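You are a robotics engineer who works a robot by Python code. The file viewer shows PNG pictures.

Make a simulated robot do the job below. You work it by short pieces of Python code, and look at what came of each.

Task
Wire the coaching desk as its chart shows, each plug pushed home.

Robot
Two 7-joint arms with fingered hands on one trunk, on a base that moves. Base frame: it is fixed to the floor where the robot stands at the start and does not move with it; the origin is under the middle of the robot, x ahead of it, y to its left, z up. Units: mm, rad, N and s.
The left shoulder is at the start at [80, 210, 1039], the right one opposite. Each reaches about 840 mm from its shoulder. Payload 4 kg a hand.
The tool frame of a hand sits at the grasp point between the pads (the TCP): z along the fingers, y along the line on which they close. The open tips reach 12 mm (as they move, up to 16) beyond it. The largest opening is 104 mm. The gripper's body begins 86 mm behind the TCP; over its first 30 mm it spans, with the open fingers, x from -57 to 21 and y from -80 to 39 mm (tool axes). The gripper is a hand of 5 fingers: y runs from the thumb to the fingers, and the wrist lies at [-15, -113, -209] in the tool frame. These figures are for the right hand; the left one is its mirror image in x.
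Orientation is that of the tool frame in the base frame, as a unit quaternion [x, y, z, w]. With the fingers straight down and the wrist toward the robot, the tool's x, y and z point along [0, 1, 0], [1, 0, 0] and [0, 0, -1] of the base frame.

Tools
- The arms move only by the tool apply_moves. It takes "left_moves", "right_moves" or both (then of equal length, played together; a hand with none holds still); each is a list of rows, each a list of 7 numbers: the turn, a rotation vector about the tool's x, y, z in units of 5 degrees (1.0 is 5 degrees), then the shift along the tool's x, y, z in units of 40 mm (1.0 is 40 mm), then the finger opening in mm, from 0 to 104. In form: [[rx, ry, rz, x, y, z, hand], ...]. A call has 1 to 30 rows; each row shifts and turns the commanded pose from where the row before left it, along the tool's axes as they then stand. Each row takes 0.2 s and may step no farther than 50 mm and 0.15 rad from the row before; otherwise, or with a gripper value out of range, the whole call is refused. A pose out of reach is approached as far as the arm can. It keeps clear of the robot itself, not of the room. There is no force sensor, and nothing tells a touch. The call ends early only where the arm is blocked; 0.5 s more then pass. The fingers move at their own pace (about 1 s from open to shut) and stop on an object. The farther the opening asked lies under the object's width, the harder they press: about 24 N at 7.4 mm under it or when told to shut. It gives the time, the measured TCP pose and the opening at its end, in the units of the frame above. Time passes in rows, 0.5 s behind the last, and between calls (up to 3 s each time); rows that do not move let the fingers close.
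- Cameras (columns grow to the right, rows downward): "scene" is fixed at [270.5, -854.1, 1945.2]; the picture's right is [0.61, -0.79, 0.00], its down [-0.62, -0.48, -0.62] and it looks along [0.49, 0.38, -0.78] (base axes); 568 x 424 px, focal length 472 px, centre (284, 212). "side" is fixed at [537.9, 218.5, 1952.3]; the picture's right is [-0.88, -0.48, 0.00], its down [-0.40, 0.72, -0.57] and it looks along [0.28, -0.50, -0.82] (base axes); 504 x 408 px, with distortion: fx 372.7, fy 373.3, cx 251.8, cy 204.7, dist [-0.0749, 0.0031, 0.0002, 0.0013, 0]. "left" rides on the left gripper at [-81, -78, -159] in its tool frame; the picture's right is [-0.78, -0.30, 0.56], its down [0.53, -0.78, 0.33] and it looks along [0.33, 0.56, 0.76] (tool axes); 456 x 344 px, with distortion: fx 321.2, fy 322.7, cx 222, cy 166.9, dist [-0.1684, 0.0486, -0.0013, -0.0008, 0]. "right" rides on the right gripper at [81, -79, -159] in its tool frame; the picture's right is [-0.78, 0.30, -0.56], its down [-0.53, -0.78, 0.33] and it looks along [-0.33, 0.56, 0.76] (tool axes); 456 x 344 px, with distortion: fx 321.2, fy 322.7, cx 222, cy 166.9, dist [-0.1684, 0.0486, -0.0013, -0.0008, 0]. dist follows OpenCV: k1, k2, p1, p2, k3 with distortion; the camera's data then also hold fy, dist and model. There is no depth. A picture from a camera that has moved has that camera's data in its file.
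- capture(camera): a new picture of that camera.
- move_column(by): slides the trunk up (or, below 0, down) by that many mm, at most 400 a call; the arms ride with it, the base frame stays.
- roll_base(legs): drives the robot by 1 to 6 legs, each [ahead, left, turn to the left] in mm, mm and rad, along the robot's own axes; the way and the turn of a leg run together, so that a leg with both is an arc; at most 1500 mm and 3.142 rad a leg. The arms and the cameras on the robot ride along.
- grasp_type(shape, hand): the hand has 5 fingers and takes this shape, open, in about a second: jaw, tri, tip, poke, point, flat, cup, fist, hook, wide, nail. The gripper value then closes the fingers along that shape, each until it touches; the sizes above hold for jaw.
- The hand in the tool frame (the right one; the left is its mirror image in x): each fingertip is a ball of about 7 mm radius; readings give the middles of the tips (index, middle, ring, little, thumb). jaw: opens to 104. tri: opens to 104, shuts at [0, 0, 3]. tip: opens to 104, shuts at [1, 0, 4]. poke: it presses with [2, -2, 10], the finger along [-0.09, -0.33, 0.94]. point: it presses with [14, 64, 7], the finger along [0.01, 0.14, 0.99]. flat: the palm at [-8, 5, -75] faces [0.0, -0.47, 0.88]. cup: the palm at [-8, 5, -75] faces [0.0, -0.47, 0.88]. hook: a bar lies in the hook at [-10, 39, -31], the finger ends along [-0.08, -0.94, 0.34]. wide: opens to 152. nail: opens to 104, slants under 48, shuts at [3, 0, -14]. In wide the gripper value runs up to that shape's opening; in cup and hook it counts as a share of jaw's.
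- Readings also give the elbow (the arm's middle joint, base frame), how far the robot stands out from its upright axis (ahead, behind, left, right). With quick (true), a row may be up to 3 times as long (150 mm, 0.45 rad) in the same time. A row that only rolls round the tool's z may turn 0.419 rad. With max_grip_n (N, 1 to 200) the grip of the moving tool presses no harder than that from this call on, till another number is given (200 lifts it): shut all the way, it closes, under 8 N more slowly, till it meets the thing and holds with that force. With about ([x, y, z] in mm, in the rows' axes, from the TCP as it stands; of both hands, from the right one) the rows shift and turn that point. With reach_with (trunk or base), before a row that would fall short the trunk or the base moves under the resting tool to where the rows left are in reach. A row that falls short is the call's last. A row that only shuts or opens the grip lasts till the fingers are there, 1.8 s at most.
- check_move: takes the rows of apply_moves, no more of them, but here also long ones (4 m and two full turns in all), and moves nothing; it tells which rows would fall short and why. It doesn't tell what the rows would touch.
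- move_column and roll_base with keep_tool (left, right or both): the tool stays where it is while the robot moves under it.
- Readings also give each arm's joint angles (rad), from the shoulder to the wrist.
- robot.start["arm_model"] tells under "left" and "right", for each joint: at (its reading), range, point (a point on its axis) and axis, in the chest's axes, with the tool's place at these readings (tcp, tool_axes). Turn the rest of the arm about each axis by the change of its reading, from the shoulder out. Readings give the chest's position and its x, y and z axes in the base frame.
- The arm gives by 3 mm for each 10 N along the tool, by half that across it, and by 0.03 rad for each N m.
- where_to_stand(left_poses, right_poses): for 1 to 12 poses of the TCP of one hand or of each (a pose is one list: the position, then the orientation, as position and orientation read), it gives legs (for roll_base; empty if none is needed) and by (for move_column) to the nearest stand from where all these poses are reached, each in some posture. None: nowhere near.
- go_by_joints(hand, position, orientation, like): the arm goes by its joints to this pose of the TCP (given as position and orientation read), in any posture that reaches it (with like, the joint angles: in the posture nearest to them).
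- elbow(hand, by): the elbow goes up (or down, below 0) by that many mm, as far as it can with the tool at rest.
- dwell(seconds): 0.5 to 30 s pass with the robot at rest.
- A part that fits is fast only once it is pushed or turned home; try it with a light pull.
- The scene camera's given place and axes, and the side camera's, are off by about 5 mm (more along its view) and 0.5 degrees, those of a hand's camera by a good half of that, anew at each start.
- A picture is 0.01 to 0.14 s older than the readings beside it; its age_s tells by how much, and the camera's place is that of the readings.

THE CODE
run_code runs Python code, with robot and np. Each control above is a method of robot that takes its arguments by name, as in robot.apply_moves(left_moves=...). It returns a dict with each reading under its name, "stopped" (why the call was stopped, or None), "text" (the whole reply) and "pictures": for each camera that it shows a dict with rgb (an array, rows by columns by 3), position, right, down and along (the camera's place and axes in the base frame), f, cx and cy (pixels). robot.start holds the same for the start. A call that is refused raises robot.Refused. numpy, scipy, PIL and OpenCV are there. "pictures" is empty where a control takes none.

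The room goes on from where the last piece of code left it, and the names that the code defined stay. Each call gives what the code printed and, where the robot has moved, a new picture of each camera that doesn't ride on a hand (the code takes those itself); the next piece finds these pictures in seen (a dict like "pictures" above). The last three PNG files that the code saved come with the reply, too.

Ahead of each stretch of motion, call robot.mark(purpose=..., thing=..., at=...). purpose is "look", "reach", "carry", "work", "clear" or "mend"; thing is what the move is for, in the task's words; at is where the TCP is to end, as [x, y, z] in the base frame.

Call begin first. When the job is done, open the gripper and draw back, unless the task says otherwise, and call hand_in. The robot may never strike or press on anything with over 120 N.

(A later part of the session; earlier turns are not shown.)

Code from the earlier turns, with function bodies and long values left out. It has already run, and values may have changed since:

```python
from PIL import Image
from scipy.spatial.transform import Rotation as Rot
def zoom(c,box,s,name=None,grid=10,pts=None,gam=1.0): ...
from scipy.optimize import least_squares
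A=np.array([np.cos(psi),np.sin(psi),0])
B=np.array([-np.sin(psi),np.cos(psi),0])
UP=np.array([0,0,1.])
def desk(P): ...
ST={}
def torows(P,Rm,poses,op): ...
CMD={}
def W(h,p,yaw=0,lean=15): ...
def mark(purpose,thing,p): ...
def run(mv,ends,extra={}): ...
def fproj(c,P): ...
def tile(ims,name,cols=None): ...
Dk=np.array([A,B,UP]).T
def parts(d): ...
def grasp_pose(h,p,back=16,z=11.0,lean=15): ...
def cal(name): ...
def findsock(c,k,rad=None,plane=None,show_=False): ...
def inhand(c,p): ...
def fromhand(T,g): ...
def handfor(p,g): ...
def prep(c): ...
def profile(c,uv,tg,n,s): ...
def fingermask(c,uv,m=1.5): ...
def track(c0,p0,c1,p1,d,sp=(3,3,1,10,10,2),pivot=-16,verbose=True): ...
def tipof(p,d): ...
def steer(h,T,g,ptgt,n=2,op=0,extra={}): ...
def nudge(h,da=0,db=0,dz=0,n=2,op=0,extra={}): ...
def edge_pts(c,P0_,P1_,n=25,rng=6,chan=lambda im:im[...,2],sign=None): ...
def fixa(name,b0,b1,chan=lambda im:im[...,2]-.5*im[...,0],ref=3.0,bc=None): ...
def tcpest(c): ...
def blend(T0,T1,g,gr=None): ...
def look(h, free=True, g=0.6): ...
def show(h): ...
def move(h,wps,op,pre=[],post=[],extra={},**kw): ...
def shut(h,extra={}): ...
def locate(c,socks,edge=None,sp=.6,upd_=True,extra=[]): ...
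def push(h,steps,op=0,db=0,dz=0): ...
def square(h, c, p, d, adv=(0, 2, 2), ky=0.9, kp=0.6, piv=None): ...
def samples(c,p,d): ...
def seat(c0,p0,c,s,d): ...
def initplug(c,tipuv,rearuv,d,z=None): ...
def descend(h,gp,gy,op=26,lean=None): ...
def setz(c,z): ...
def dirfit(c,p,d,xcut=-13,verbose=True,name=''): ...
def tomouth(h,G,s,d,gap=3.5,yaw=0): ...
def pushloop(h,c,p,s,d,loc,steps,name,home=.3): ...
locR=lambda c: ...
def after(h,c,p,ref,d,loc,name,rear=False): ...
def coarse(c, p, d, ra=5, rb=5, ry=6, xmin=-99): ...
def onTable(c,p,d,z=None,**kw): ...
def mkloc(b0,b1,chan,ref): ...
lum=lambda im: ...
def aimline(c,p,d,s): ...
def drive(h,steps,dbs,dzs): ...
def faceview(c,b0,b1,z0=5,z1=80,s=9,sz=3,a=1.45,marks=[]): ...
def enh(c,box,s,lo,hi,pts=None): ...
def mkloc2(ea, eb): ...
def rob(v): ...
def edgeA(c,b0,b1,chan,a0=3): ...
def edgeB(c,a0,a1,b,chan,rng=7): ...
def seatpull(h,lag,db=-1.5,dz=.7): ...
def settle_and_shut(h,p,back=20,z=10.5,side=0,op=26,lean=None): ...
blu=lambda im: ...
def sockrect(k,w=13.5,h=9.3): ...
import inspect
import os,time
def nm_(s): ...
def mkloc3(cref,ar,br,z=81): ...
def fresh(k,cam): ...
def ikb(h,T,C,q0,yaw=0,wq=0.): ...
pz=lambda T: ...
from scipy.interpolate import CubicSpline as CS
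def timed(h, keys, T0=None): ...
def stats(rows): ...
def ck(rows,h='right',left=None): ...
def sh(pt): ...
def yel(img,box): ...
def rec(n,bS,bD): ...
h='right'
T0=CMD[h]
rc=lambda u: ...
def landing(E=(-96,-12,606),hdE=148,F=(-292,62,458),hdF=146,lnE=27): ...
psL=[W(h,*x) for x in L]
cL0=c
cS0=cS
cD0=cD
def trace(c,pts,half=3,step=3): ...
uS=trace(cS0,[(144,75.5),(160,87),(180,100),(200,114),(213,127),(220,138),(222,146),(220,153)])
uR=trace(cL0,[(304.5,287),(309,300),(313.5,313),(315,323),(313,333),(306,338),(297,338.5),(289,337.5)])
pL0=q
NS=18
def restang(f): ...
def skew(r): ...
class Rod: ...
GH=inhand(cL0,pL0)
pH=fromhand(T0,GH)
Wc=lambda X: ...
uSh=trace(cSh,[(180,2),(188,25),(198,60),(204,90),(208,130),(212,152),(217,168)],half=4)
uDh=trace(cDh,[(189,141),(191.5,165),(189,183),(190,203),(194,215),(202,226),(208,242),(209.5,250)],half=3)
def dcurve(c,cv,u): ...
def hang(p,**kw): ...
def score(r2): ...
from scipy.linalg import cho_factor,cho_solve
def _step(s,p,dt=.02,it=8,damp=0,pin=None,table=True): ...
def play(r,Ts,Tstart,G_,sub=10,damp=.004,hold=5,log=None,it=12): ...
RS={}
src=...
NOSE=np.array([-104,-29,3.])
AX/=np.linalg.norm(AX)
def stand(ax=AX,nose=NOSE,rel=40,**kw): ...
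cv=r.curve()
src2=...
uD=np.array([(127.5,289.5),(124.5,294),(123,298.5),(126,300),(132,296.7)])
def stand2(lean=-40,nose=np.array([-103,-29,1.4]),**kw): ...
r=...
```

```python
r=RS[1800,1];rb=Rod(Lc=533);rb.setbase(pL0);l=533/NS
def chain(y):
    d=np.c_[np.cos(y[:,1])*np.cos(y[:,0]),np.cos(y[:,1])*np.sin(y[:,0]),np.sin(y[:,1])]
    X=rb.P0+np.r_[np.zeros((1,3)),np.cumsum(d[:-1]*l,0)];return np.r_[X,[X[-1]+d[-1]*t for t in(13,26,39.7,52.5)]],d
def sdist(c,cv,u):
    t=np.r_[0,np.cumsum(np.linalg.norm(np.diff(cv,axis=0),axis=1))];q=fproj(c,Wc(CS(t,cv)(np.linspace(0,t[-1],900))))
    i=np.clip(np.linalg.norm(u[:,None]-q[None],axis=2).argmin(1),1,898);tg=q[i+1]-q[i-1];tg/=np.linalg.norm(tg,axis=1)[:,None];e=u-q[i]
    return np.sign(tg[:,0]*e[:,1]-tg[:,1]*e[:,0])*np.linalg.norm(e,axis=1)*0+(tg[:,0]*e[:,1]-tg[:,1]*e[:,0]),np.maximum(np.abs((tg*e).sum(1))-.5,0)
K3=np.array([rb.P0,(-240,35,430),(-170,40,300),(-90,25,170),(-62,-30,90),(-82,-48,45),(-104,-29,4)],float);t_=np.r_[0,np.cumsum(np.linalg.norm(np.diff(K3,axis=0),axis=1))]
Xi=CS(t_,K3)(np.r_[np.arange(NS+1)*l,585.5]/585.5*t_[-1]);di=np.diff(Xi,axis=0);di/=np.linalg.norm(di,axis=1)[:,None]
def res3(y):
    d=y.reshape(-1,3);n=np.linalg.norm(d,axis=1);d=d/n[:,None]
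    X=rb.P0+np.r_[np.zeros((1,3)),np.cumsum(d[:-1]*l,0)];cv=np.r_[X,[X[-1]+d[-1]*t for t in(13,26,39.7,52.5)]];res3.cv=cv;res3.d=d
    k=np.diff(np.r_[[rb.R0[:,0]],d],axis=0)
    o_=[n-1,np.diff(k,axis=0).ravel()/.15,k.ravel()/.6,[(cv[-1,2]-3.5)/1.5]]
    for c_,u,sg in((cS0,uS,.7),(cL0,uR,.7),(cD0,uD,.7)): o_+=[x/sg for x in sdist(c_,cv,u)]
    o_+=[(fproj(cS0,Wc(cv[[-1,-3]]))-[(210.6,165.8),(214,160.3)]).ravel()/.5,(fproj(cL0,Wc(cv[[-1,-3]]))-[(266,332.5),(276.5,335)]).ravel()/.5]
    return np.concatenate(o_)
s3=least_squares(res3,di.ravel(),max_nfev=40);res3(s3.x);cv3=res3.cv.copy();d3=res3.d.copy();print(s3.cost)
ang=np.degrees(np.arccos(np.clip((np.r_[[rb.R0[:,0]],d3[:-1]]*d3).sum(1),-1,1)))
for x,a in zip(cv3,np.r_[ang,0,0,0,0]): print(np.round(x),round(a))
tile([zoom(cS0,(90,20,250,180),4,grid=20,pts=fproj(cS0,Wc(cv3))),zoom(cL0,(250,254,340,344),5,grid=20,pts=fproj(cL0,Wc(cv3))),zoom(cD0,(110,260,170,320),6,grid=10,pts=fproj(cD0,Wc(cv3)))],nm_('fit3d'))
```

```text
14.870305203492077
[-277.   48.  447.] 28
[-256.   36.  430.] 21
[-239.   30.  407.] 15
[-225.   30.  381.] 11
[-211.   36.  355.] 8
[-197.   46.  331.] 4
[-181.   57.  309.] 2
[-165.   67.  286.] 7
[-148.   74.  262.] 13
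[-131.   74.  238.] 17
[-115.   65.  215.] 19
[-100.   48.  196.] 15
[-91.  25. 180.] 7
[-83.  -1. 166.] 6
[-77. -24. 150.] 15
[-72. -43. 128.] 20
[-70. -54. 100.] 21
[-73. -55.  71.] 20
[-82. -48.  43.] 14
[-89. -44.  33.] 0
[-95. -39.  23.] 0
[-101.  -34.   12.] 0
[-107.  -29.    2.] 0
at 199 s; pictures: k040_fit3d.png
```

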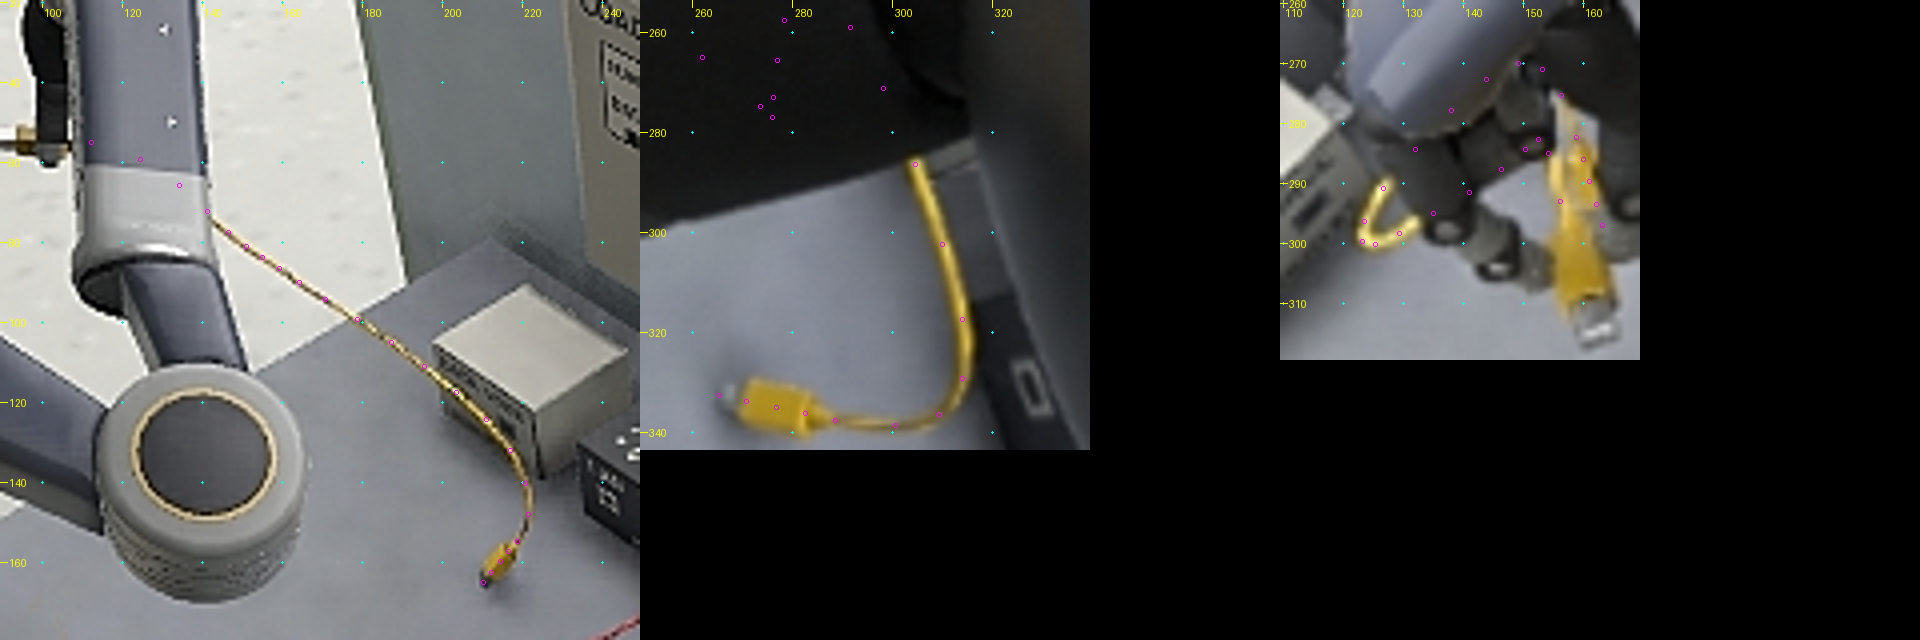

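```python
def _step(s,p,dt=.02,it=8,damp=0,pin=None,pin2=None,table=True):
    x0=s.fk();Rp0=s.R[-1].copy();rel0=s.rel.copy();s.setbase(p);xt=x0+s.v*dt*(1-damp);kin=s.m/9810/dt**2;kc=np.where(s.bi<NS,.05,.6)*table;fN=s.mu*s.N;eps=.02
    fr=getattr(s,'mr',0)*s.N[NS:].sum();cj=getattr(s,'cj',.05)*s.K[1]/dt;fj=getattr(s,'fj',0)
    def en():
        x=s.fk();u=Rot.from_matrix(np.r_[s.rest.transpose(0,2,1)@s.rel,rel0.transpose(0,2,1)@s.rel,[s.R[-1]@Rp0.T]]).as_rotvec();w=u[-1];du=u[NS+1:-1];u=u[:NS+1]
        pen=np.maximum(s.rad+1.4-x[:,2],0);dx=np.sqrt(((x-x0)[:,:2]**2).sum(1)+eps**2);dw=np.sqrt(w@w+3e-4**2);dn=np.sqrt((du*du).sum(1)+2e-4**2)
        E=.5*kin@((x-xt)**2).sum(1)+s.m@x[:,2]+.5*(u*u*s.K).sum()+.5*kc@pen**2+fN@dx+fr*dw+.5*cj*(du*du).sum()+fj*dn.sum()
        if pin is not None: E+=.2*((x[-4:].mean(0)-pin)**2).sum()
        if pin2 is not None: E+=.2*((x[-12:-8].mean(0)-pin2)**2).sum()
        return E,x,u,pen,dx,w,dw,du,dn
    E,x,u,pen,dx,w,dw,du,dn=en();I3=np.tile(np.eye(3),(NS+1,NS+1))
    for k in range(it):
        R,X=s.R,s.X;F=kin[:,None]*(xt-x);F[:,2]+=kc*pen-s.m;Kp=np.repeat(kin[:,None],3,1);Kp[:,2]+=kc*(pen>0)
        kt=fN/dx;F[:,:2]-=kt[:,None]*(x-x0)[:,:2];Kp[:,:2]+=kt[:,None]
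        if pin is not None: F[-4:]+=.1*(pin-x[-4:].mean(0));Kp[-4:]+=.1
        if pin2 is not None: F[-12:-8]+=.1*(pin2-x[-12:-8].mean(0));Kp[-12:-8]+=.1
        r=(x[:,None]-X[None])*s.mask[...,None];J=-skew(r).transpose(0,2,1,3).reshape(-1,3*(NS+1));cc=cj+fj/dn
        g=J.T@F.ravel()-(np.einsum('jab,jb->ja',R,u*s.K+cc[:,None]*du)+fr/dw*w).ravel()
        H=J.T@(J*Kp.ravel()[:,None])+fr/dw*I3;H[np.diag_indices_from(H)]+=s.K[1]+np.repeat(cc,3)
        M=np.einsum('pa,pjb->jab',F,r);Gm=np.trace(M,axis1=1,axis2=2)[:,None,None]*np.eye(3)-.5*(M+M.transpose(0,2,1))
        try: d=cho_solve(cho_factor(H+Gm[s.mx].transpose(0,2,1,3).reshape(H.shape)),g)
        except Exception: d=np.linalg.solve(H,g)
        dec=d@g;d=np.einsum('jba,jb->ja',R,d.reshape(-1,3));al=min(1,.2/(np.abs(d).max()+1e-12));rel=s.rel
        for t in range(8):
            s.rel=rel@Rot.from_rotvec(d*al).as_matrix();o_=en()
            if o_[0]<E: break
            al*=.4
        E,x,u,pen,dx,w,dw,du,dn=o_
        if dec<2e-4: break
    s.N=.5*s.N+.5*np.minimum(kc*pen,2);s.v=(x-x0)/dt;s.x=x
Rod.step=_step
kw=dict(EI=1800,wc=.3,f=1,Lc=533,gj=1,mu=1.);rh=hang(pH,**kw);t0=time.time()
for mr in (0,5,10,16):
  for sw in (0,1,-1):
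    r=rh.copy();r.mr=mr;r.v=np.outer((680-r.x[:,2])/560,[0,sw*260,0]);lg=[];play(r,psL,T0,GH,sub=6,log=lg,damp=0,it=10)
    print(mr,sw,*score(r),[tuple(map(int,l[0][[0,1,3,4]])) for l in lg[15:28:4]])
print(time.time()-t0)
```

```text
0 0 [ -82.  -40.    4. -117.  -24.   12.] [28.3 33.8] [-25. -12.  -2.] [(-81, -41, -21, -88), (-81, -41, -25, -85), (-87, -37, -31, -53), (-93, -35, -27, -13)]
0 1 [ -82.  -22.    4. -119.   -9.   12.] [28.8 35.5] [-20. -12.  -1.] [(-81, -23, 6, -89), (-81, -23, -5, -86), (-85, -21, -25, -66), (-94, -17, -22, -13)]
0 -1 [ -84.  -59.    4. -117.  -39.   13.] [27.7 34.5] [-31. -13.  -3.] [(-82, -60, -61, -88), (-84, -59, -42, -83), (-91, -54, -36, -45), (-95, -52, -33, -14)]
5 0 [-81. -41.   2. -96. -30.  37.] [12.6 30.7] [-37. -62.  -9.] [(-81, -41, -21, -88), (-81, -41, -22, -88), (-81, -41, -27, -87), (-82, -40, -35, -83)]
5 1 [-80. -23.   1. -84. -21.  40.] [ 9.5 20.7] [-29. -83.  -2.] [(-80, -23, 12, -89), (-80, -23, 31, -89), (-81, -23, 10, -88), (-81, -23, -22, -86)]
5 -1 [ -85.  -59.    4. -117.  -39.   14.] [27.5 34.5] [-32. -15.  -5.] [(-82, -60, -64, -88), (-83, -60, -51, -87), (-83, -60, -46, -86), (-85, -58, -43, -75)]
10 0 [-81. -41.   1. -82. -40.  40.] [ 8.6 11.2] [-32. -87.  -4.] [(-81, -41, -23, -89), (-81, -41, -23, -89), (-81, -41, -24, -88), (-81, -41, -28, -88)]
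10 1 [-80. -23.   1. -82. -23.  40.] [ 9.5 17. ] [ -4. -88.  22.] [(-80, -23, 27, -89), (-81, -23, 30, -89), (-81, -23, 23, -89), (-81, -23, 11, -89)]
10 -1 [-83. -60.   1. -85. -58.  40.] [7.9 8. ] [-48. -86. -19.] [(-82, -60, -66, -88), (-83, -60, -53, -87), (-83, -60, -51, -87), (-83, -60, -50, -87)]
16 0 [-81. -41.   1. -82. -41.  40.] [ 8.7 10.5] [-31. -88.  -4.] [(-81, -41, -25, -89), (-81, -41, -25, -89), (-81, -41, -26, -89), (-81, -41, -28, -89)]
16 1 [-80. -23.   1. -81. -23.  40.] [ 9.6 16.3] [ 24. -89.  51.] [(-81, -23, 56, -89), (-81, -23, 55, -89), (-81, -23, 50, -89), (-81, -23, 41, -89)]
16 -1 [-83. -60.   1. -84. -58.  40.] [7.9 7.3] [-55. -87. -26.] [(-82, -60, -72, -88), (-83, -60, -60, -88), (-83, -60, -59, -87), (-83, -60, -57, -87)]
22.814290285110474
at 199 s; pictures: none, as the robot has not moved
```

```python
NOSE=np.array([-106,-29,4.]);AX=np.array([18,-15,31.]);AX/=np.linalg.norm(AX)
def stand3(mr=10,**kw):
    r=hang(fromhand(psL[13],GH),**kw);n0=r.x[-4:].mean(0);Ts=psL[13:]+[cL0['T']]*4
    for i,T in enumerate(Ts):
        u=min(1,i/5);last=i>=len(Ts)-4;tg=n0+u*(NOSE-n0)+UP*(1.5-3.5*last);a_=UP*(1-u)+u*AX;a_=a_/np.linalg.norm(a_)
        for k in range(3): r.step(fromhand(T,GH),dt=.05,it=8,damp=.5,pin=tg,pin2=tg+39.5*a_,table=last)
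    r.mr=mr;r.N*=.5;r.v=0
    for k in range(20): r.step(fromhand(T,GH),dt=.04,it=12,damp=.3)
    return r
MOD={}
for nm,kw,mr in [('a',dict(EI=1800,wc=.3),10),('b',dict(EI=1800,wc=.3),16),('c',dict(EI=1400,wc=.2),8),('d',dict(EI=2400,wc=.6),10),('e',dict(EI=2400,wc=.6),5),('f',dict(EI=1800,wc=.3),5)]:
    r=stand3(mr=mr,f=1,Lc=533,gj=1,mu=1.,**kw);MOD[nm]=r;print(nm,*score(r),np.abs(r.v).max().round(1),np.round(r.curve()[9]),r.N[NS:].sum().round(2))
```

```text
a [-106.  -29.    2.  -91.  -43.   36.] [13.4 10.5] [ 136.  -59. -172.] 1.1 [-83.  40. 280.] 1.02
b [-106.  -29.    2.  -89.  -44.   35.] [13.2 11. ] [ 139.  -55. -169.] 0.5 [-84.  36. 279.] 1.0
c [-106.  -29.    2.  -90.  -44.   35.] [13.9 11.1] [ 136.  -57. -171.] 0.9 [-81.  33. 282.] 0.99
d [-106.  -29.    2.  -91.  -42.   36.] [8.8 6.8] [138. -60. 179.] 1.8 [-101.   65.  265.] 1.17
e [-106.  -29.    1. -109.  -27.   40.] [11.3 26.4] [-44. -85.  -2.] 27.7 [-118.  108.  267.] 1.23
f [-106.  -29.    1. -105.  -31.   40.] [13.5 14. ] [111. -87. 163.] 10.9 [-86.  71. 284.] 1.08
at 199 s; pictures: none, as the robot has not moved
```

```python
for nm,kw,mr in [('g',dict(EI=2500,wc=.85),8),('h',dict(EI=2000,wc=.65),7)]:
    r=stand3(mr=mr,f=1,Lc=533,gj=1,mu=1.,**kw);MOD[nm]=r;print(nm,*score(r),np.abs(r.v).max().round(1),np.round(r.curve()[9]),r.N[NS:].sum().round(2))
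Tn=cL0['T']
def mkpath(stages,T=None):
    T=T or Tn;out=[]
    for st in stages:
        if st[0]=='col': ps=[(T[0]+UP*st[1]*(i+1)/12,T[1]) for i in range(12)]
        else: ps,_=timed('right',st,T0=T)
        out.append(ps);T=ps[-1]
    return out
def trial(stages,mods='adg',mr=None,mu=None,r0=None,T=None):
    res={}
    for m in mods:
        r=(r0 or MOD)[m].copy();Tc=T or Tn;o_=[];lg=[]
        if mu: r.mu=r.mu*0+mu
        for k,ps in enumerate(mkpath(stages,Tc)):
            play(r,ps,Tc,GH,sub=4,it=10,damp=.01,hold=2,log=lg);Tc=ps[-1];o_.append(tuple(map(int,r.plug())))
            if mr is not None: r.mr=mr
        cv=r.curve();print('  ',m,o_,'mid',np.round(cv[9]),'max nose a',round(max(l[1][-1][0] for l in lg)));res[m]=(r,lg)
    return res
fin=lambda b:[[(4,(-62,b,48),0,20)],[(4,(-20,b,47),0,20)]]
t0=time.time()
print('P1');R1=trial([[(8,(-215,25,510),95,20),(18,(-125,-35,480),25,20),(26,(-75,-62,368),0,20)],('col',-296)]+fin(-64))
print('P2');R2=trial([[(8,(-305,75,545),146,22)],[(7,(-310,85,470),140,20),(14,(-280,125,392),100,20),(20,(-190,128,362),52,20),(28,(-80,62,368),0,20)],('col',-296)]+fin(59))
print('P3');R3=trial([[(8,(-305,75,545),146,22)],[(7,(-305,60,470),135,20),(14,(-260,-10,400),90,20),(20,(-180,-60,372),45,20),(28,(-80,-62,368),0,20)],('col',-296)]+fin(-64))
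print(time.time()-t0)
```

```text
g [-106.  -29.    2.  -92.  -40.   37.] [3.2 6.4] [142. -63. 164.] 9.4 [-137.   88.  243.] 1.31
h [-106.  -29.    2.  -89.  -43.   35.] [2.9 1.2] [141. -56. 167.] 1.3 [-126.   74.  247.] 1.21
P1
   a [(-111, -47, 6, 54, -11, -177), (-111, -47, 6, 52, -1, -175), (-111, -47, 6, 51, -1, -175), (-111, -47, 6, 51, -1, -175)] mid [-291. -114.   66.] max nose a -103
   d [(-116, -46, 6, 29, -8, -180), (-116, -46, 6, 28, 0, -175), (-115, -46, 6, 28, 0, -175), (-115, -46, 7, 29, 0, -175)] mid [-299.  -53.   52.] max nose a -104
   g [(-121, -42, 9, 18, -2, 109), (-118, -52, 7, 17, 1, -176), (-117, -53, 7, 17, 1, -171), (-113, -66, 9, 12, 1, -88)] mid [-251. -205.    5.] max nose a -101
P2
   a [(-112, -26, 15, -24, -65, 20), (-113, -24, 13, -32, -59, 15), (-129, -35, 9, -21, 1, 151), (-130, -38, 7, -22, 0, 174), (-131, -39, 6, -23, 0, 179)] mid [-277.  144.   55.] max nose a -106
   d [(-116, -24, 14, -23, -62, 6), (-125, -19, 6, -26, -3, -6), (-119, -8, 9, -28, 0, -93), (-120, -8, 9, -29, 0, -94), (-119, -8, 9, -29, 0, -94)] mid [-250.  200.    8.] max nose a -106
   g [(-117, -25, 14, -22, -59, -2), (-125, -22, 6, -19, -2, -5), (-121, -10, 9, -22, 1, -95), (-121, -10, 9, -24, 1, -99), (-121, -10, 9, -25, 1, -100)] mid [-254.  195.    6.] max nose a -106
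P3
   a [(-112, -26, 15, -24, -65, 20), (-115, -49, 6, 36, -6, -179), (-115, -49, 6, 35, -1, -176), (-115, -49, 6, 35, -1, -176), (-114, -49, 6, 35, -1, -176)] mid [-297.  -63.   68.] max nose a -104
   d [(-116, -24, 14, -23, -62, 6), (-125, -20, 6, -11, -1, -2), (-124, -17, 9, -9, 2, -25), (-123, -13, 10, -6, 2, -45), (-123, -9, 10, -2, 3, -60)] mid [-234.  100.   14.] max nose a -106
   g [(-117, -25, 14, -22, -59, -2), (-125, -23, 6, -7, 0, -2), (-123, -9, 9, -3, 1, -90), (-123, -8, 9, -2, 1, -92), (-123, -8, 9, -1, 1, -94)] mid [-236.  101.    8.] max nose a -106
41.625985860824585
at 199 s; pictures: none, as the robot has not moved
```

```python
def trial(stages,mods='h',mu=None,r0=None,T=None,vb=False,sub=4,mr=None):
    res={}
    for m in mods:
        r=(r0 or MOD)[m].copy();Tc=T or Tn;o_=[];lg=[]
        if mu: r.mu=r.mu*0+mu
        if mr is not None: r.mr=mr
        for k,ps in enumerate(mkpath(stages,Tc)):
            play(r,ps,Tc,GH,sub=sub,it=10,damp=.004,hold=2,log=lg);Tc=ps[-1];o_.append(tuple(map(int,r.plug())))
        cv=r.curve();print('  ',m,o_[:-2],o_[-1],'mid',np.round(cv[9]),'nose a',round(min(l[1][-1][0] for l in lg)),round(max(l[1][-1][0] for l in lg)));res[m]=(r,lg)
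        if vb: print([tuple(map(int,l[0])) for l in lg[:60:3]])
    return res
C1=[[(7,(-285,85,555),130,22),(14,(-300,160,580),80,20),(22,(-270,185,585),20,20),(30,(-215,135,578),-20,20)],[(8,(-120,40,545),-25,20),(14,(-65,-30,485),-20,20),(24,(-70,-62,368),0,20)],('col',-296)]+fin(-64)
t0=time.time();R4=trial(C1,'h',vb=True);trial(C1,'gd');trial(C1,'h',mu=.5);print(time.time()-t0)
pp=mkpath(C1);print(ck(torows(*CMD[h],pp[0][1::2]+pp[1][1::2],0)))
```

```text
h [(-278, 167, 14, 156, -89, -16), (-265, 154, 8, 128, -6, -31), (-272, 148, 8, 124, 0, -91)] (-272, 148, 9, 123, 0, -94) mid [-215. -121.   11.] nose a -341 -106
[(-100, -34, 13, 141, -56, 167), (-108, -28, 14, -20, -82, 7), (-115, -27, 15, -24, -63, 3), (-233, 32, 15, -33, -80, 5), (-329, 108, 14, 149, -88, -123), (-331, 125, 15, -111, -89, -1), (-333, 158, 17, 5, -90, 138), (-332, 179, 19, 148, -89, -56), (-294, 169, 16, -44, -89, 132), (-278, 167, 14, 158, -89, -15), (-278, 167, 14, 156, -89, -16), (-277, 167, 14, 153, -88, -19), (-276, 166, 14, 146, -82, -26), (-273, 164, 14, 144, -68, -26), (-271, 162, 14, 140, -54, -27), (-268, 159, 12, 136, -36, -27), (-266, 156, 9, 132, -17, -28), (-265, 155, 8, 131, -10, -30), (-265, 154, 8, 129, -6, -31), (-265, 154, 8, 128, -6, -31)]
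   g [(-263, 162, 14, -16, -89, 179), (-252, 148, 8, 126, -6, -37), (-258, 142, 8, 121, 0, -94)] (-258, 142, 9, 119, 0, -96) mid [-205. -130.    6.] nose a -345 -106
   d [(-268, 161, 15, -56, -90, 140), (-259, 147, 9, 125, -11, -34), (-259, 145, 9, 120, -1, -40)] (-259, 145, 10, 117, 0, -45) mid [-271. -137.    3.] nose a -343 -106
   h [(-275, 167, 14, 152, -89, -20), (-262, 154, 8, 127, -6, -31), (-269, 148, 8, 122, 0, -91)] (-269, 148, 9, 120, 0, -94) mid [-223. -123.   14.] nose a -339 -106
18.38568687438965
right hand would fall short: row 9, 10, 11, 12, 13, 14, 15, 16, 17, 18, 19, 20, 21, 22 (row 9: the arm would meet the robot's body; short by 8.0 mm and 0.192 rad; another posture of the arm reaches the last pose; with reach_with t
at 199 s; pictures: scene, side
```

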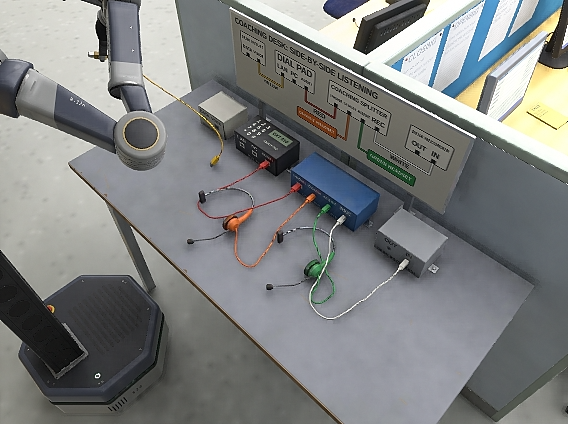

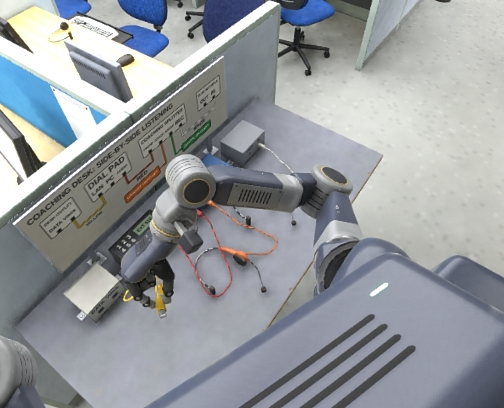

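```python
t0=time.time()
for nm,st in dict(
 P1=[[(8,(-215,25,510),95,20),(18,(-125,-35,480),25,20),(26,(-75,-62,368),0,20)],('col',-296)],
 P5=[[(7,(-235,90,565),120,20),(14,(-165,150,585),70,20),(22,(-110,110,570),25,20),(30,(-80,20,520),0,20)],[(12,(-75,-62,368),0,20)],('col',-296)],
 P6=[[(7,(-235,90,565),120,20),(14,(-165,150,585),70,20),(22,(-110,110,570),25,20),(30,(-80,20,520),0,20)],[(14,(-90,-150,400),-10,20)],('col',-296)],
 P7=[[(8,(-215,25,510),95,20),(18,(-125,-90,480),20,20),(26,(-100,-220,420),-10,20)],('col',-296)],
 P8=[[(7,(-255,110,565),110,20),(14,(-200,200,585),70,20),(22,(-130,170,572),30,20),(30,(-80,50,530),5,20)],[(12,(-75,-62,368),0,20)],('col',-296)],
).items():
    print(nm);trial(st+fin(-64),'hg')
print(time.time()-t0)
```

```text
P1
   h [(-116, -48, 6, 17, -2, 180), (-115, -48, 6, 16, 0, -177)] (-115, -51, 9, 15, 2, -156) mid [-250. -208.   18.] nose a -106 -102
   g [(-121, -42, 9, 18, -2, 109), (-118, -52, 7, 17, 1, -176)] (-113, -66, 9, 12, 1, -88) mid [-252. -204.    5.] nose a -109 -101
P5
   h [(-175, 113, 14, 92, -85, -127), (-173, 96, 8, 91, -5, -108), (-172, 95, 9, 91, 0, -104)] (-172, 95, 9, 91, 0, -105) mid [-205. -187.   23.] nose a -258 -106
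   g [(-162, 100, 14, 69, -86, -149), (-161, 83, 9, 84, -7, -114), (-161, 82, 9, 84, 0, -109)] (-161, 82, 10, 84, 0, -110) mid [-207. -199.   26.] nose a -257 -106
P6
   h [(-175, 113, 14, 92, -85, -127), (-173, 97, 9, 91, -11, -109), (-172, 95, 9, 91, -1, -102)] (-172, 95, 9, 90, 0, -103) mid [-210. -189.   25.] nose a -258 -106
   g [(-162, 100, 14, 69, -86, -149), (-161, 84, 9, 84, -12, -114), (-160, 82, 9, 85, 0, -107)] (-160, 82, 9, 85, 0, -108) mid [-209. -201.   27.] nose a -257 -106
P7
   h [(-112, -47, 6, 41, -10, -178), (-113, -48, 6, 43, 0, -175)] (-113, -47, 6, 45, 0, -177) mid [-222. -235.   69.] nose a -106 -102
   g [(-113, -51, 6, 47, -10, -178), (-113, -51, 7, 49, 0, -174)] (-113, -51, 6, 52, 0, -176) mid [-256. -201.   38.] nose a -108 -104
P8
   h [(-188, 163, 14, 96, -73, -127), (-183, 149, 8, 99, -5, -98), (-182, 149, 8, 98, 0, -96)] (-182, 148, 9, 97, 0, -97) mid [-206. -134.    9.] nose a -319 -106
   g [(-174, 152, 14, 83, -78, -138), (-170, 137, 8, 92, -6, -106), (-170, 136, 9, 92, 0, -103)] (-170, 136, 9, 91, 0, -104) mid [-207. -146.   10.] nose a -321 -106
48.48059368133545
at 199 s; pictures: none, as the robot has not moved
```

```python
def WR(h,p,yaw,lean,roll=0):
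    P,Rm=W(h,p,yaw,lean);ax=np.cos(np.radians(yaw))*A+np.sin(np.radians(yaw))*B
    return P,Rot.from_rotvec(ax*np.radians(roll)).as_matrix()@Rm
def unW(h,T):
    s_=least_squares(lambda x:Rot.from_matrix(WR(h,(0,0,0),*x)[1]@T[1].T).as_rotvec(),[np.degrees(np.arctan2(*(Dk.T@T[1][:,0])[[1,0]])),20,0]);return np.r_[desk(T[0]),s_.x]
def timed(h,keys,T0=None):
    y0=unW(h,T0 or CMD[h]);y0[3]+=360*round((keys[0][2]-y0[3])/360)
    t=np.r_[0,[k[0] for k in keys]];Y=np.array([y0]+[np.r_[k[1],k[2],k[3],k[4] if len(k)>4 else 0] for k in keys])
    sp=CS(t,Y,bc_type='clamped');return [WR(h,y[:3],*y[3:]) for y in sp(np.arange(1,t[-1]+1))],sp
print(desk(CMD['left'][0]),desk(np.array(ST['left_elbow'])),ST['right_joint angles'])
import re
def ck2(ps,left=None,n=10):
    idx=np.unique(np.linspace(0,len(ps)-1,min(len(ps),30)).round().astype(int));rows=torows(*CMD['right'],[ps[i] for i in idx],0);mv=dict(right_moves=rows)
    if left is not None: mv['left_moves']=torows(*CMD['left'],[blend(CMD['left'],left,min(1,(i+1)/n)) for i in range(len(rows))],30)
    t=' | '.join(l for l in robot.check_move(**mv)['text'].split('\n') if 'fingertips' not in l)
    m=re.search(r'row (\d+): ([^;]*); short by ([\d.]+) mm and ([\d.]+)',t)
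    return t[:60] if not m else (t[:5],'first',np.round(unW('right',ps[idx[int(m[1])-1]])),m[2],m[3],m[4])
Lout=W('left',(-400,720,470),-20,20)
for e,hd,ro in [((-200,110,580),-25,0),((-200,110,580),0,-25),((-200,110,580),20,-45),((-200,60,580),-25,0),((-200,60,580),0,-35),((-240,60,580),20,-55),((-240,100,580),0,-20),((-160,120,580),0,-20)]:
    ps,_=timed('right',[(7,(-275,75,555),125,22),(14,((e[0]-275)/2,e[1]+15,582),60+hd/2,20,ro*.4),(24,e,hd,20,ro)])
    print(e,hd,ro,ck2(ps),'|| left out:',ck2(ps,Lout))
```

```text
[-268.41  543.63  467.65] [-302.98  270.69  687.85] [0.888, 1.201, -1.148, 1.936, 1.695, -1.429, 0.113]
(-200, 110, 580) -25 0 ('right', 'first', array([-232.,  127.,  581.,   36.,   20.,   -0.]), "the arm would meet the robot's body", '6.0', '0.209') || left out: ('right', 'first', array([-232.,  127.,  581.,   36.,   20.,   -0.]), "the arm would meet the robot's body", '6.0', '0.209')
(-200, 110, 580) 0 -25 ('right', 'first', array([-232.,  127.,  581.,   50.,   20.,  -12.]), "the arm would meet the robot's body", '3.0', '0.087') || left out: ('right', 'first', array([-232.,  127.,  581.,   50.,   20.,  -12.]), "the arm would meet the robot's body", '3.0', '0.087')
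(-200, 110, 580) 20 -45 ('right', 'first', array([-226.,  128.,  581.,   54.,   20.,  -25.]), "the arm would meet the robot's body", '4.0', '0.122') || left out: ('right', 'first', array([-226.,  128.,  581.,   54.,   20.,  -25.]), "the arm would meet the robot's body", '4.0', '0.122')
(-200, 60, 580) -25 0 ('right', 'first', array([-232.,   73.,  581.,   36.,   20.,   -0.]), "the arm would meet the robot's body", '6.0', '0.227') || left out: ('right', 'first', array([-232.,   73.,  581.,   36.,   20.,   -0.]), "the arm would meet the robot's body", '6.0', '0.227')
(-200, 60, 580) 0 -35 ('right', 'first', array([-232.,   73.,  581.,   50.,   20.,  -17.]), "the arm would meet the robot's body", '3.0', '0.122') || left out: ('right', 'first', array([-232.,   73.,  581.,   50.,   20.,  -17.]), "the arm would meet the robot's body", '3.0', '0.122')
(-240, 60, 580) 20 -55 ('right', 'first', array([-255.,   73.,  581.,   62.,   20.,  -27.]), "the arm would meet the robot's body", '1.0', '0.07') || left out: ('right', 'first', array([-255.,   73.,  581.,   62.,   20.,  -27.]), "the arm would meet the robot's body", '1.0', '0.07')
(-240, 100, 580) 0 -20 ('right', 'first', array([-255.,  117.,  581.,   50.,   20.,  -10.]), "the arm would meet the robot's body", '2.0', '0.14') || left out: ('right', 'first', array([-255.,  117.,  581.,   50.,   20.,  -10.]), "the arm would meet the robot's body", '2.0', '0.14')
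(-160, 120, 580) 0 -20 ('right', 'first', array([-200.,  139.,  581.,   41.,   20.,  -11.]), "the arm would meet the robot's body", '7.0', '0.122') || left out: ('right', 'first', array([-200.,  139.,  581.,   41.,   20.,  -11.]), "the arm would meet the robot's body", '7.0', '0.122')
at 199 s; pictures: scene, side
```

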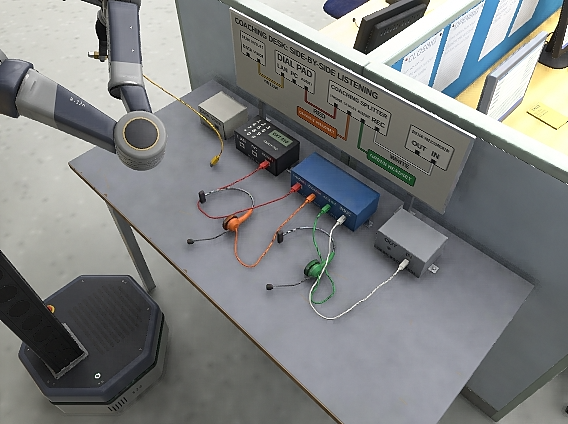

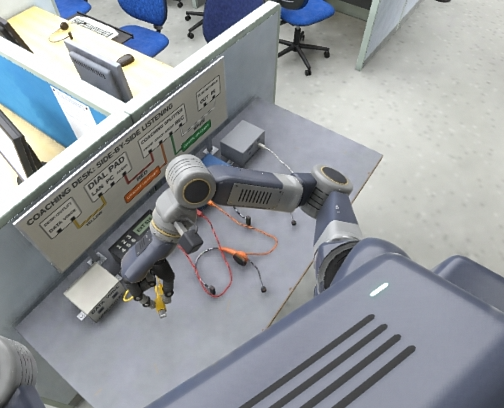

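```python
def minth(e,ln=20,ro=0):
    T1=WR('right',e,110,ln,0);ps=[blend(CMD['right'],T1,u) for u in np.linspace(.15,1,7)]+[WR('right',e,110-7*k,ln,ro*min(1,k/12)) for k in range(1,23)]
    r=ck2(ps);return -44 if isinstance(r,str) else (int(r[1+1][3]+7),r[3][:12])
t0=time.time()
for ln in (20,55):
  for z in (570,500,430):
    print('lean',ln,'z',z,[(e,minth((*e,z),ln)) for e in [(-200,120),(-100,120),(-100,20),(-60,-70)]])
print(time.time()-t0)
```

```text
lean 20 z 570 [((-200, 120), (33, 'the arm woul')), ((-100, 120), (12, 'the arm woul')), ((-100, 20), (5, 'the arm woul')), ((-60, -70), (-9, 'the arm woul'))]
lean 20 z 500 [((-200, 120), (26, 'the arm woul')), ((-100, 120), (-23, 'the arm woul')), ((-100, 20), (-37, 'the arm woul')), ((-60, -70), -44)]
lean 20 z 430 [((-200, 120), (19, 'the arm woul')), ((-100, 120), (-37, 'joint 3, 6 a')), ((-100, 20), (-37, 'joint 3, 7 a')), ((-60, -70), -44)]
lean 55 z 570 [((-200, 120), (5, 'the arm woul')), ((-100, 120), (12, 'the arm woul')), ((-100, 20), -44), ((-60, -70), -44)]
lean 55 z 500 [((-200, 120), (-2, 'the arm woul')), ((-100, 120), (5, 'the arm woul')), ((-100, 20), -44), ((-60, -70), -44)]
lean 55 z 430 [((-200, 120), -44), ((-100, 120), (-37, 'joint 6, 7 a')), ((-100, 20), -44), ((-60, -70), -44)]
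15.393980979919434
at 199 s; pictures: scene, side
```

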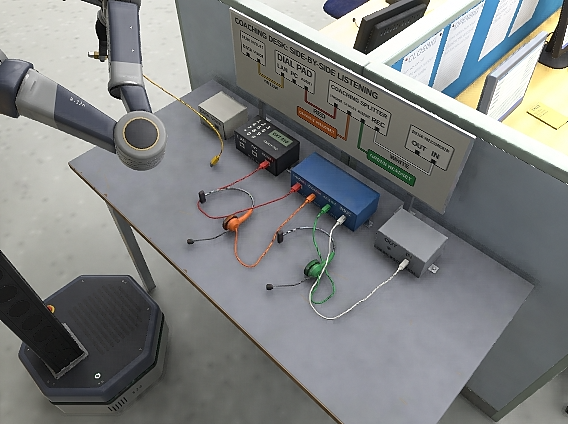

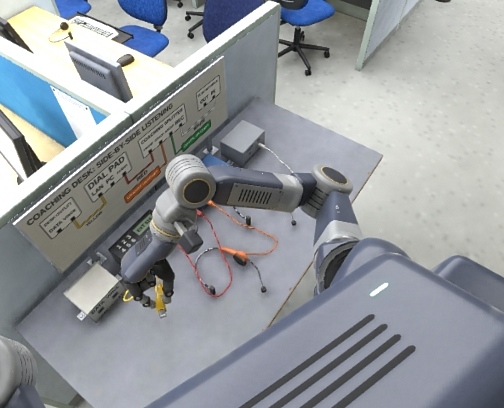

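```python
def both(st,mods='hg',vb=False,**kw):
    pp=mkpath(st);arm=[x for s_,p_ in zip(st,pp) if s_[0]!='col' for x in p_];k=[i for i,s_ in enumerate(st) if s_[0]=='col'][0]
    arm=[x for p_ in pp[:k] for x in p_]
    print('  reach',ck2(arm),'max turn',[float(stats(torows(*(CMD['right'] if i==0 else pp[i-1][-1]),pp[i],0))[2].max()) for i in range(k)])
    return trial(st,mods,vb=vb,**kw)
fin2=[[(6,(-62,-64,48),0,20)],[(4,(-20,-64,47),0,20)]]
D1=[[(8,(-290,85,550),128,25),(16,(-290,150,572),80,30),(24,(-215,150,575),35,40),(30,(-170,110,572),15,45)],[(8,(-100,20,550),-25,52),(16,(-70,-60,470),-35,50),(24,(-80,-75,390),-30,40)],('col',-296)]+fin2
D2=[[(8,(-290,85,550),128,25),(16,(-290,150,572),80,30),(24,(-215,150,575),35,40),(30,(-170,110,572),15,45)],[(8,(-100,20,560),-25,52,-10),(16,(-70,-90,490),-35,45,-25),(24,(-80,-130,410),-25,30,-35)],('col',-296)]+fin2
R5=both(D1,'hg',vb=True);R6=both(D2,'hg',vb=False)
```

```text
reach ('right', 'first', array([-177.,  117.,  573.,   18.,   44.,   -0.]), "the arm would meet the robot's body", '4.0', '0.017') max turn [0.11, 0.12]
   h [(-228, 34, 14, -68, -71, -2), (-210, 30, 8, 169, -6, -89), (-210, 30, 9, 167, 0, -93)] (-210, 30, 9, 164, 0, -97) mid [ -61. -186.    2.] nose a -227 -106
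[(-100, -34, 13, 141, -56, 167), (-107, -29, 14, 49, -88, 76), (-115, -25, 13, -24, -51, 2), (-175, 2, 14, -25, -68, 1), (-218, 25, 14, -31, -73, 3), (-225, 30, 14, -40, -72, 4), (-228, 33, 14, -50, -70, 4), (-228, 34, 14, -59, -70, 3), (-228, 34, 14, -64, -71, 1), (-228, 34, 14, -67, -71, -1), (-228, 34, 14, -68, -71, -2), (-227, 34, 14, -70, -71, -3), (-227, 34, 14, -75, -72, -7), (-225, 34, 14, -108, -75, -34), (-223, 33, 14, -150, -70, -70), (-214, 32, 12, -180, -33, -89), (-211, 30, 9, 171, -12, -88), (-211, 30, 8, 170, -9, -89), (-210, 30, 8, 169, -6, -89), (-210, 30, 8, 169, -6, -89)]
   g [(-239, 37, 14, -79, -73, -5), (-223, 32, 8, 164, -6, -87), (-222, 31, 9, 162, 0, -94)] (-223, 31, 9, 159, 1, -103) mid [ -68. -185.    1.] nose a -239 -106
[(-102, -32, 13, 143, -66, 164), (-110, -27, 14, -29, -71, -7), (-115, -26, 13, -22, -48, -1), (-183, 3, 14, -24, -69, 2), (-229, 27, 14, -32, -75, 4), (-236, 33, 14, -41, -73, 5), (-239, 36, 14, -52, -71, 5), (-240, 37, 14, -64, -72, 4), (-239, 38, 14, -71, -72, 1), (-239, 38, 14, -76, -73, -2), (-239, 37, 14, -79, -73, -4), (-239, 37, 14, -81, -73, -6), (-238, 37, 14, -92, -75, -15), (-236, 37, 14, -134, -74, -49), (-232, 37, 14, -169, -60, -75), (-227, 35, 12, 175, -36, -83), (-224, 33, 9, 167, -15, -84), (-223, 32, 8, 165, -9, -86), (-223, 32, 8, 164, -6, -87), (-223, 32, 8, 164, -6, -87)]
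  reach ('right', 'first', array([-177.,  117.,  573.,   18.,   44.,   -0.]), "the arm would meet the robot's body", '4.0', '0.017') max turn [0.11, 0.12]
   h [(-228, 34, 14, -68, -71, -2), (-212, 23, 8, 138, -9, -92), (-211, 23, 8, 135, 0, -93)] (-211, 23, 9, 133, 0, -96) mid [-157. -234.   24.] nose a -227 -106
   g [(-239, 37, 14, -79, -73, -5), (-226, 28, 8, 139, -10, -90), (-225, 27, 9, 136, 0, -94)] (-226, 26, 9, 134, 1, -101) mid [-160. -226.   19.] nose a -239 -106
at 199 s; pictures: scene, side
```

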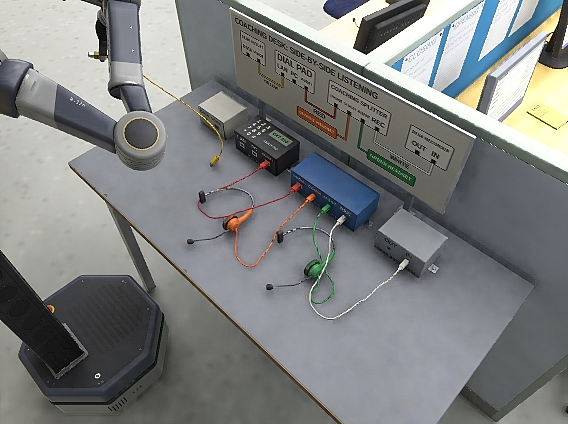

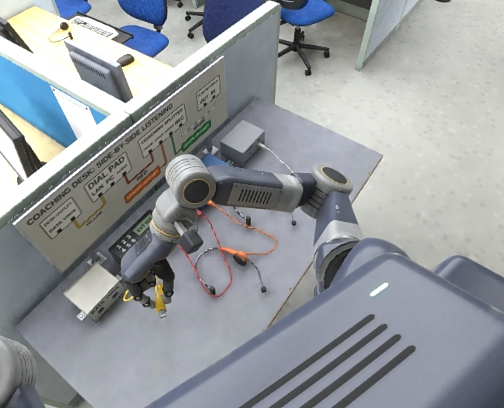

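```python
def finl(b0): return [[(8,(-66,-64,48),0,20)],[(4,(-20,-64,47),0,20)]]
P9=[[(8,(-235,100,570),125,22),(16,(-150,165,583),80,22),(23,(-105,150,540),35,22),(30,(-100,125,470),5,20)],[(8,(-90,110,372),0,20)],('col',-296)]+finl(0)
P10=[[(8,(-235,100,570),125,22),(16,(-150,165,583),80,22),(23,(-105,150,540),35,22),(30,(-100,105,470),5,20)],[(8,(-80,40,372),0,20)],('col',-296)]+finl(0)
P11=[[(8,(-200,70,565),125,22),(16,(-110,110,590),75,22),(23,(-80,95,540),30,22),(30,(-90,70,470),0,20)],[(8,(-85,50,372),-5,20)],('col',-296)]+finl(0)
for st in (P9,P10,P11): both(st,'hgd')
```

```text
reach every row is in reach max turn [0.11, 0.02]
   h [(-166, 119, 14, 7, -89, 104), (-166, 119, 14, 88, -89, -175), (-150, 109, 9, 132, 0, -92)] (-148, 109, 9, 108, 0, -93) mid [-223. -163.   16.] nose a -252 -106
   g [(-184, 133, 14, 122, -88, -132), (-184, 133, 14, 120, -86, -133), (-169, 124, 9, 140, 0, -90)] (-169, 124, 9, 122, 0, -109) mid [-183. -146.    2.] nose a -253 -106
   d [(-189, 135, 14, 131, -87, -120), (-189, 135, 14, 121, -85, -128), (-176, 122, 9, 122, 0, -93)] (-176, 122, 8, 111, -1, -95) mid [-220. -153.   19.] nose a -252 -106
  reach every row is in reach max turn [0.11, 0.02]
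   h [(-166, 120, 14, 9, -89, 106), (-162, 104, 9, 94, -4, -139), (-162, 104, 10, 94, 0, -137)] (-162, 103, 10, 93, 0, -139) mid [-227. -164.   20.] nose a -252 -106
   g [(-184, 134, 14, 122, -88, -132), (-178, 118, 9, 101, -5, -120), (-177, 117, 10, 101, 0, -117)] (-178, 117, 10, 100, 1, -119) mid [-202. -160.    8.] nose a -253 -106
   d [(-189, 136, 14, 130, -87, -120), (-186, 121, 9, 96, -14, -130), (-185, 119, 10, 96, -1, -126)] (-185, 119, 10, 95, 0, -126) mid [-217. -160.   19.] nose a -252 -106
  reach every row is in reach max turn [0.12, 0.02]
   h [(-133, 71, 14, 10, -89, 124), (-133, 70, 14, 67, -85, -176), (-132, 53, 10, 71, 1, -112)] (-124, 51, 9, 64, 0, -74) mid [-271. -162.    4.] nose a -174 -106
   g [(-142, 78, 14, 73, -89, -168), (-143, 77, 14, 79, -85, -159), (-138, 60, 9, 81, 1, -94)] (-128, 58, 10, 71, 1, -55) mid [-262. -175.    3.] nose a -177 -106
   d [(-145, 77, 14, 95, -89, -144), (-145, 77, 14, 76, -85, -161), (-146, 60, 10, 69, 0, -121)] (-139, 57, 9, 64, 0, -84) mid [-266. -174.    7.] nose a -176 -106
at 199 s; pictures: scene, side
```

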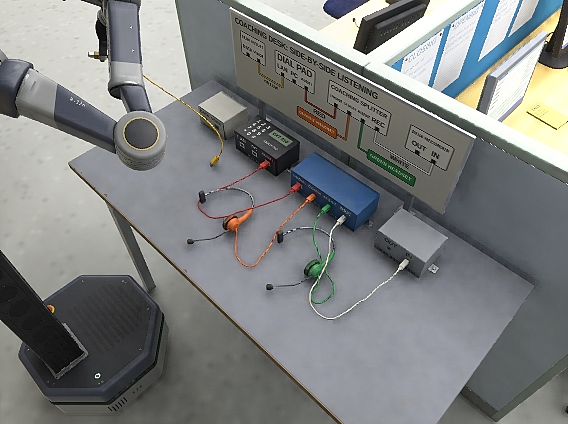

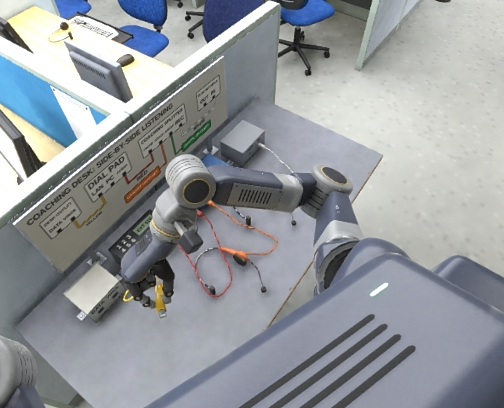

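```python
P12=[[(8,(-185,55,560),125,22),(16,(-85,95,592),75,24),(23,(-55,85,545),28,24),(30,(-75,60,470),-5,20)],[(8,(-85,45,372),-8,20)],('col',-296)]+finl(0)
P13=[[(8,(-175,40,560),122,22),(16,(-85,65,594),70,24),(23,(-60,55,545),25,24),(30,(-85,35,470),-5,20)],[(8,(-90,20,372),-8,20)],('col',-296)]+finl(0)
t0=time.time()
for st in (P12,P13):
    both(st,'hg');trial(st,'h',mr=3);trial(st,'h',mr=1,mu=.6)
print(time.time()-t0)
```

```text
reach every row is in reach max turn [0.12, 0.01]
   h [(-101, 54, 14, -22, -88, 97), (-109, 43, 8, 49, -18, -169), (-110, 43, 7, 40, 0, -172)] (-100, 30, 9, 29, 1, -82) mid [-286. -129.    4.] nose a -133 -89
   g [(-109, 62, 14, 5, -89, 127), (-114, 52, 11, 54, -39, -168), (-118, 50, 8, 38, 1, -162)] (-108, 36, 9, 27, 1, -75) mid [-286. -130.    3.] nose a -135 -93
   h [(-116, 47, 7, 9, -16, 180), (-117, 47, 6, 4, -3, -176), (-117, 46, 8, 3, 1, -168)] (-116, 20, 6, -3, 0, -1) mid [-292. -110.    3.] nose a -133 -90
   h [(-115, 57, 7, -24, -17, -178), (-116, 57, 6, -25, -3, -175), (-127, 34, 6, -26, 0, -1)] (-126, 34, 6, -26, 0, 0) mid [-298.  -71.    3.] nose a -134 -90
  reach every row is in reach max turn [0.12, 0.01]
   h [(-106, 27, 14, -3, -88, 122), (-116, 17, 6, 35, -3, -173), (-116, 17, 7, 33, 0, -172)] (-108, 4, 9, 26, 1, -84) mid [-279. -151.    4.] nose a -125 -96
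   g [(-112, 30, 14, 4, -88, 132), (-123, 21, 7, 33, -4, -166), (-122, 20, 8, 31, 1, -165)] (-114, 4, 9, 18, 1, -76) mid [-281. -147.    3.] nose a -129 -102
   h [(-121, 22, 7, 4, -15, -180), (-122, 22, 6, 0, -3, -176), (-122, 7, 9, -2, 1, -81)] (-123, -5, 6, -7, 0, 0) mid [-290. -122.    3.] nose a -126 -99
   h [(-121, 29, 7, -24, -16, -178), (-122, 29, 6, -26, -3, -175), (-133, 6, 6, -27, 0, -1)] (-132, 6, 6, -30, 0, -1) mid [-297.  -82.    3.] nose a -128 -98
35.4307861328125
at 199 s; pictures: scene, side
```

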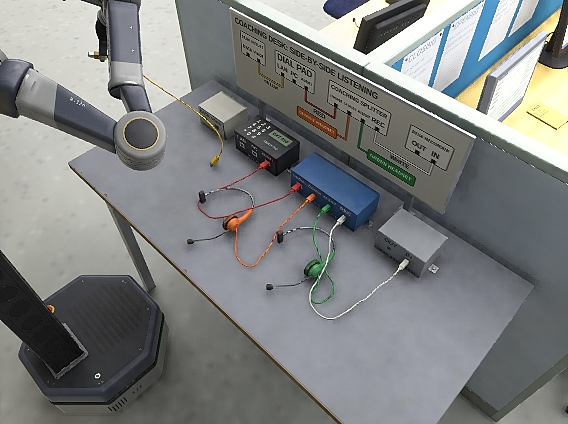

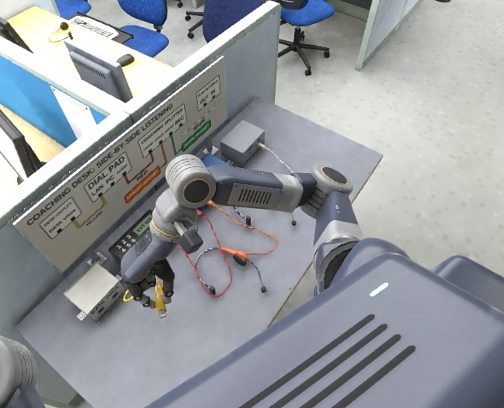

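```python
P14=[[(7,(-190,55,555),124,22),(13,(-90,95,592),80,24),(19,(-56,88,548),34,24),(24,(-72,64,462),4,21),(30,(-85,48,372),-6,20)],('col',-296)]+finl(0)
both(P14,'hg');trial(P14,'h',mr=3);trial(P14,'h',mr=1,mu=.6)
ps=mkpath(P14,CMD['right'])[0];rows=torows(*CMD['right'],ps,0);print(stats(rows),ck(rows))
```

```text
reach every row is in reach max turn [0.14]
   h [(-97, 39, 6, 32, -2, -175), (-97, 39, 7, 30, 0, -175)] (-89, 25, 9, 20, 1, -83) mid [-291. -108.    4.] nose a -127 -77
   g [(-101, 35, 6, 22, -3, -174), (-100, 35, 7, 20, 1, -173)] (-95, 16, 9, 7, 1, -77) mid [-293. -101.    3.] nose a -130 -82
   h [(-101, 42, 6, 9, -2, -176), (-100, 42, 7, 8, 1, -172)] (-98, 15, 6, 1, 0, -1) mid [-293. -100.    3.] nose a -127 -85
   h [(-100, 45, 6, -20, -3, -175), (-109, 21, 6, -24, 0, 0)] (-109, 21, 6, -27, 0, 0) mid [-297.  -60.    3.] nose a -129 -84
(30, array([ 5., 13., 20., 24., 27., 28., 27., 25., 23., 21., 19., 16., 14., 11., 10.,  9., 10., 11., 13., 15., 17., 18., 20., 21., 22., 21., 19., 16., 11.,  4.]), array([0.01, 0.03, 0.04, 0.06, 0.07, 0.08, 0.1 , 0.11, 0.12, 0.13, 0.13, 0.14, 0.14, 0.14, 0.14, 0.14, 0.13, 0.13, 0.13, 0.12, 0.12, 0.11, 0.1 , 0.08, 0.06,
       0.05, 0.03, 0.02, 0.01, 0.  ])) every row is in reach
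at 199 s; pictures: scene, side
```

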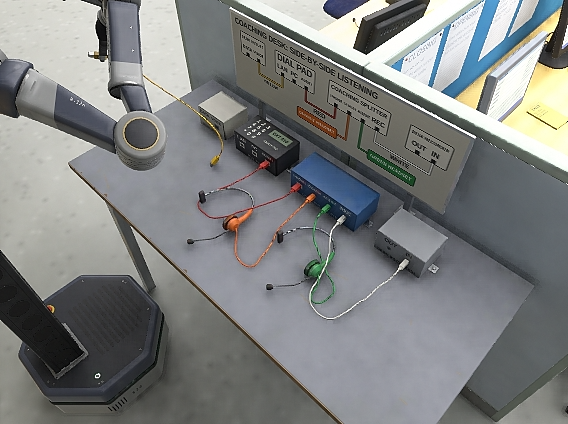

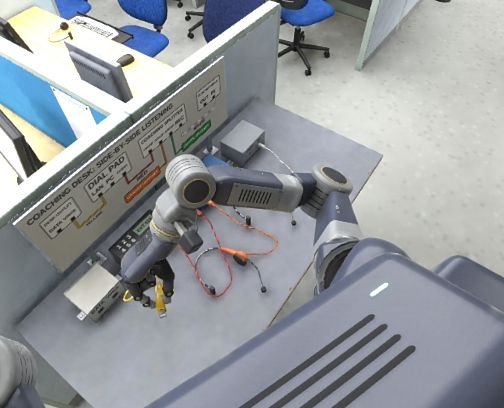

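```python
h='right'
mark('mend','free yellow plug, laid down before VOICE',(-85,48,372))
run({'right_moves':rows},{h:ps[-1]})
cS=fresh('S','scene');cD=fresh('D','side')
tile([zoom(cS,(110,40,300,220),4,grid=20),zoom(cD,(70,200,250,380),4,grid=20)],nm_('landed'))
c=look(h,False);Image.fromarray(c['rgb']).resize((912,688),Image.BICUBIC).save(nm_('full'))
```

```text
R59 read [-84.32  50.54 372.69] minus aim [0.68 2.54 0.69] [-0.15  0.08  0.1 ] open 7.1
at 206 s; pictures: scene, side, k041_landed.png, k042_full.png
```

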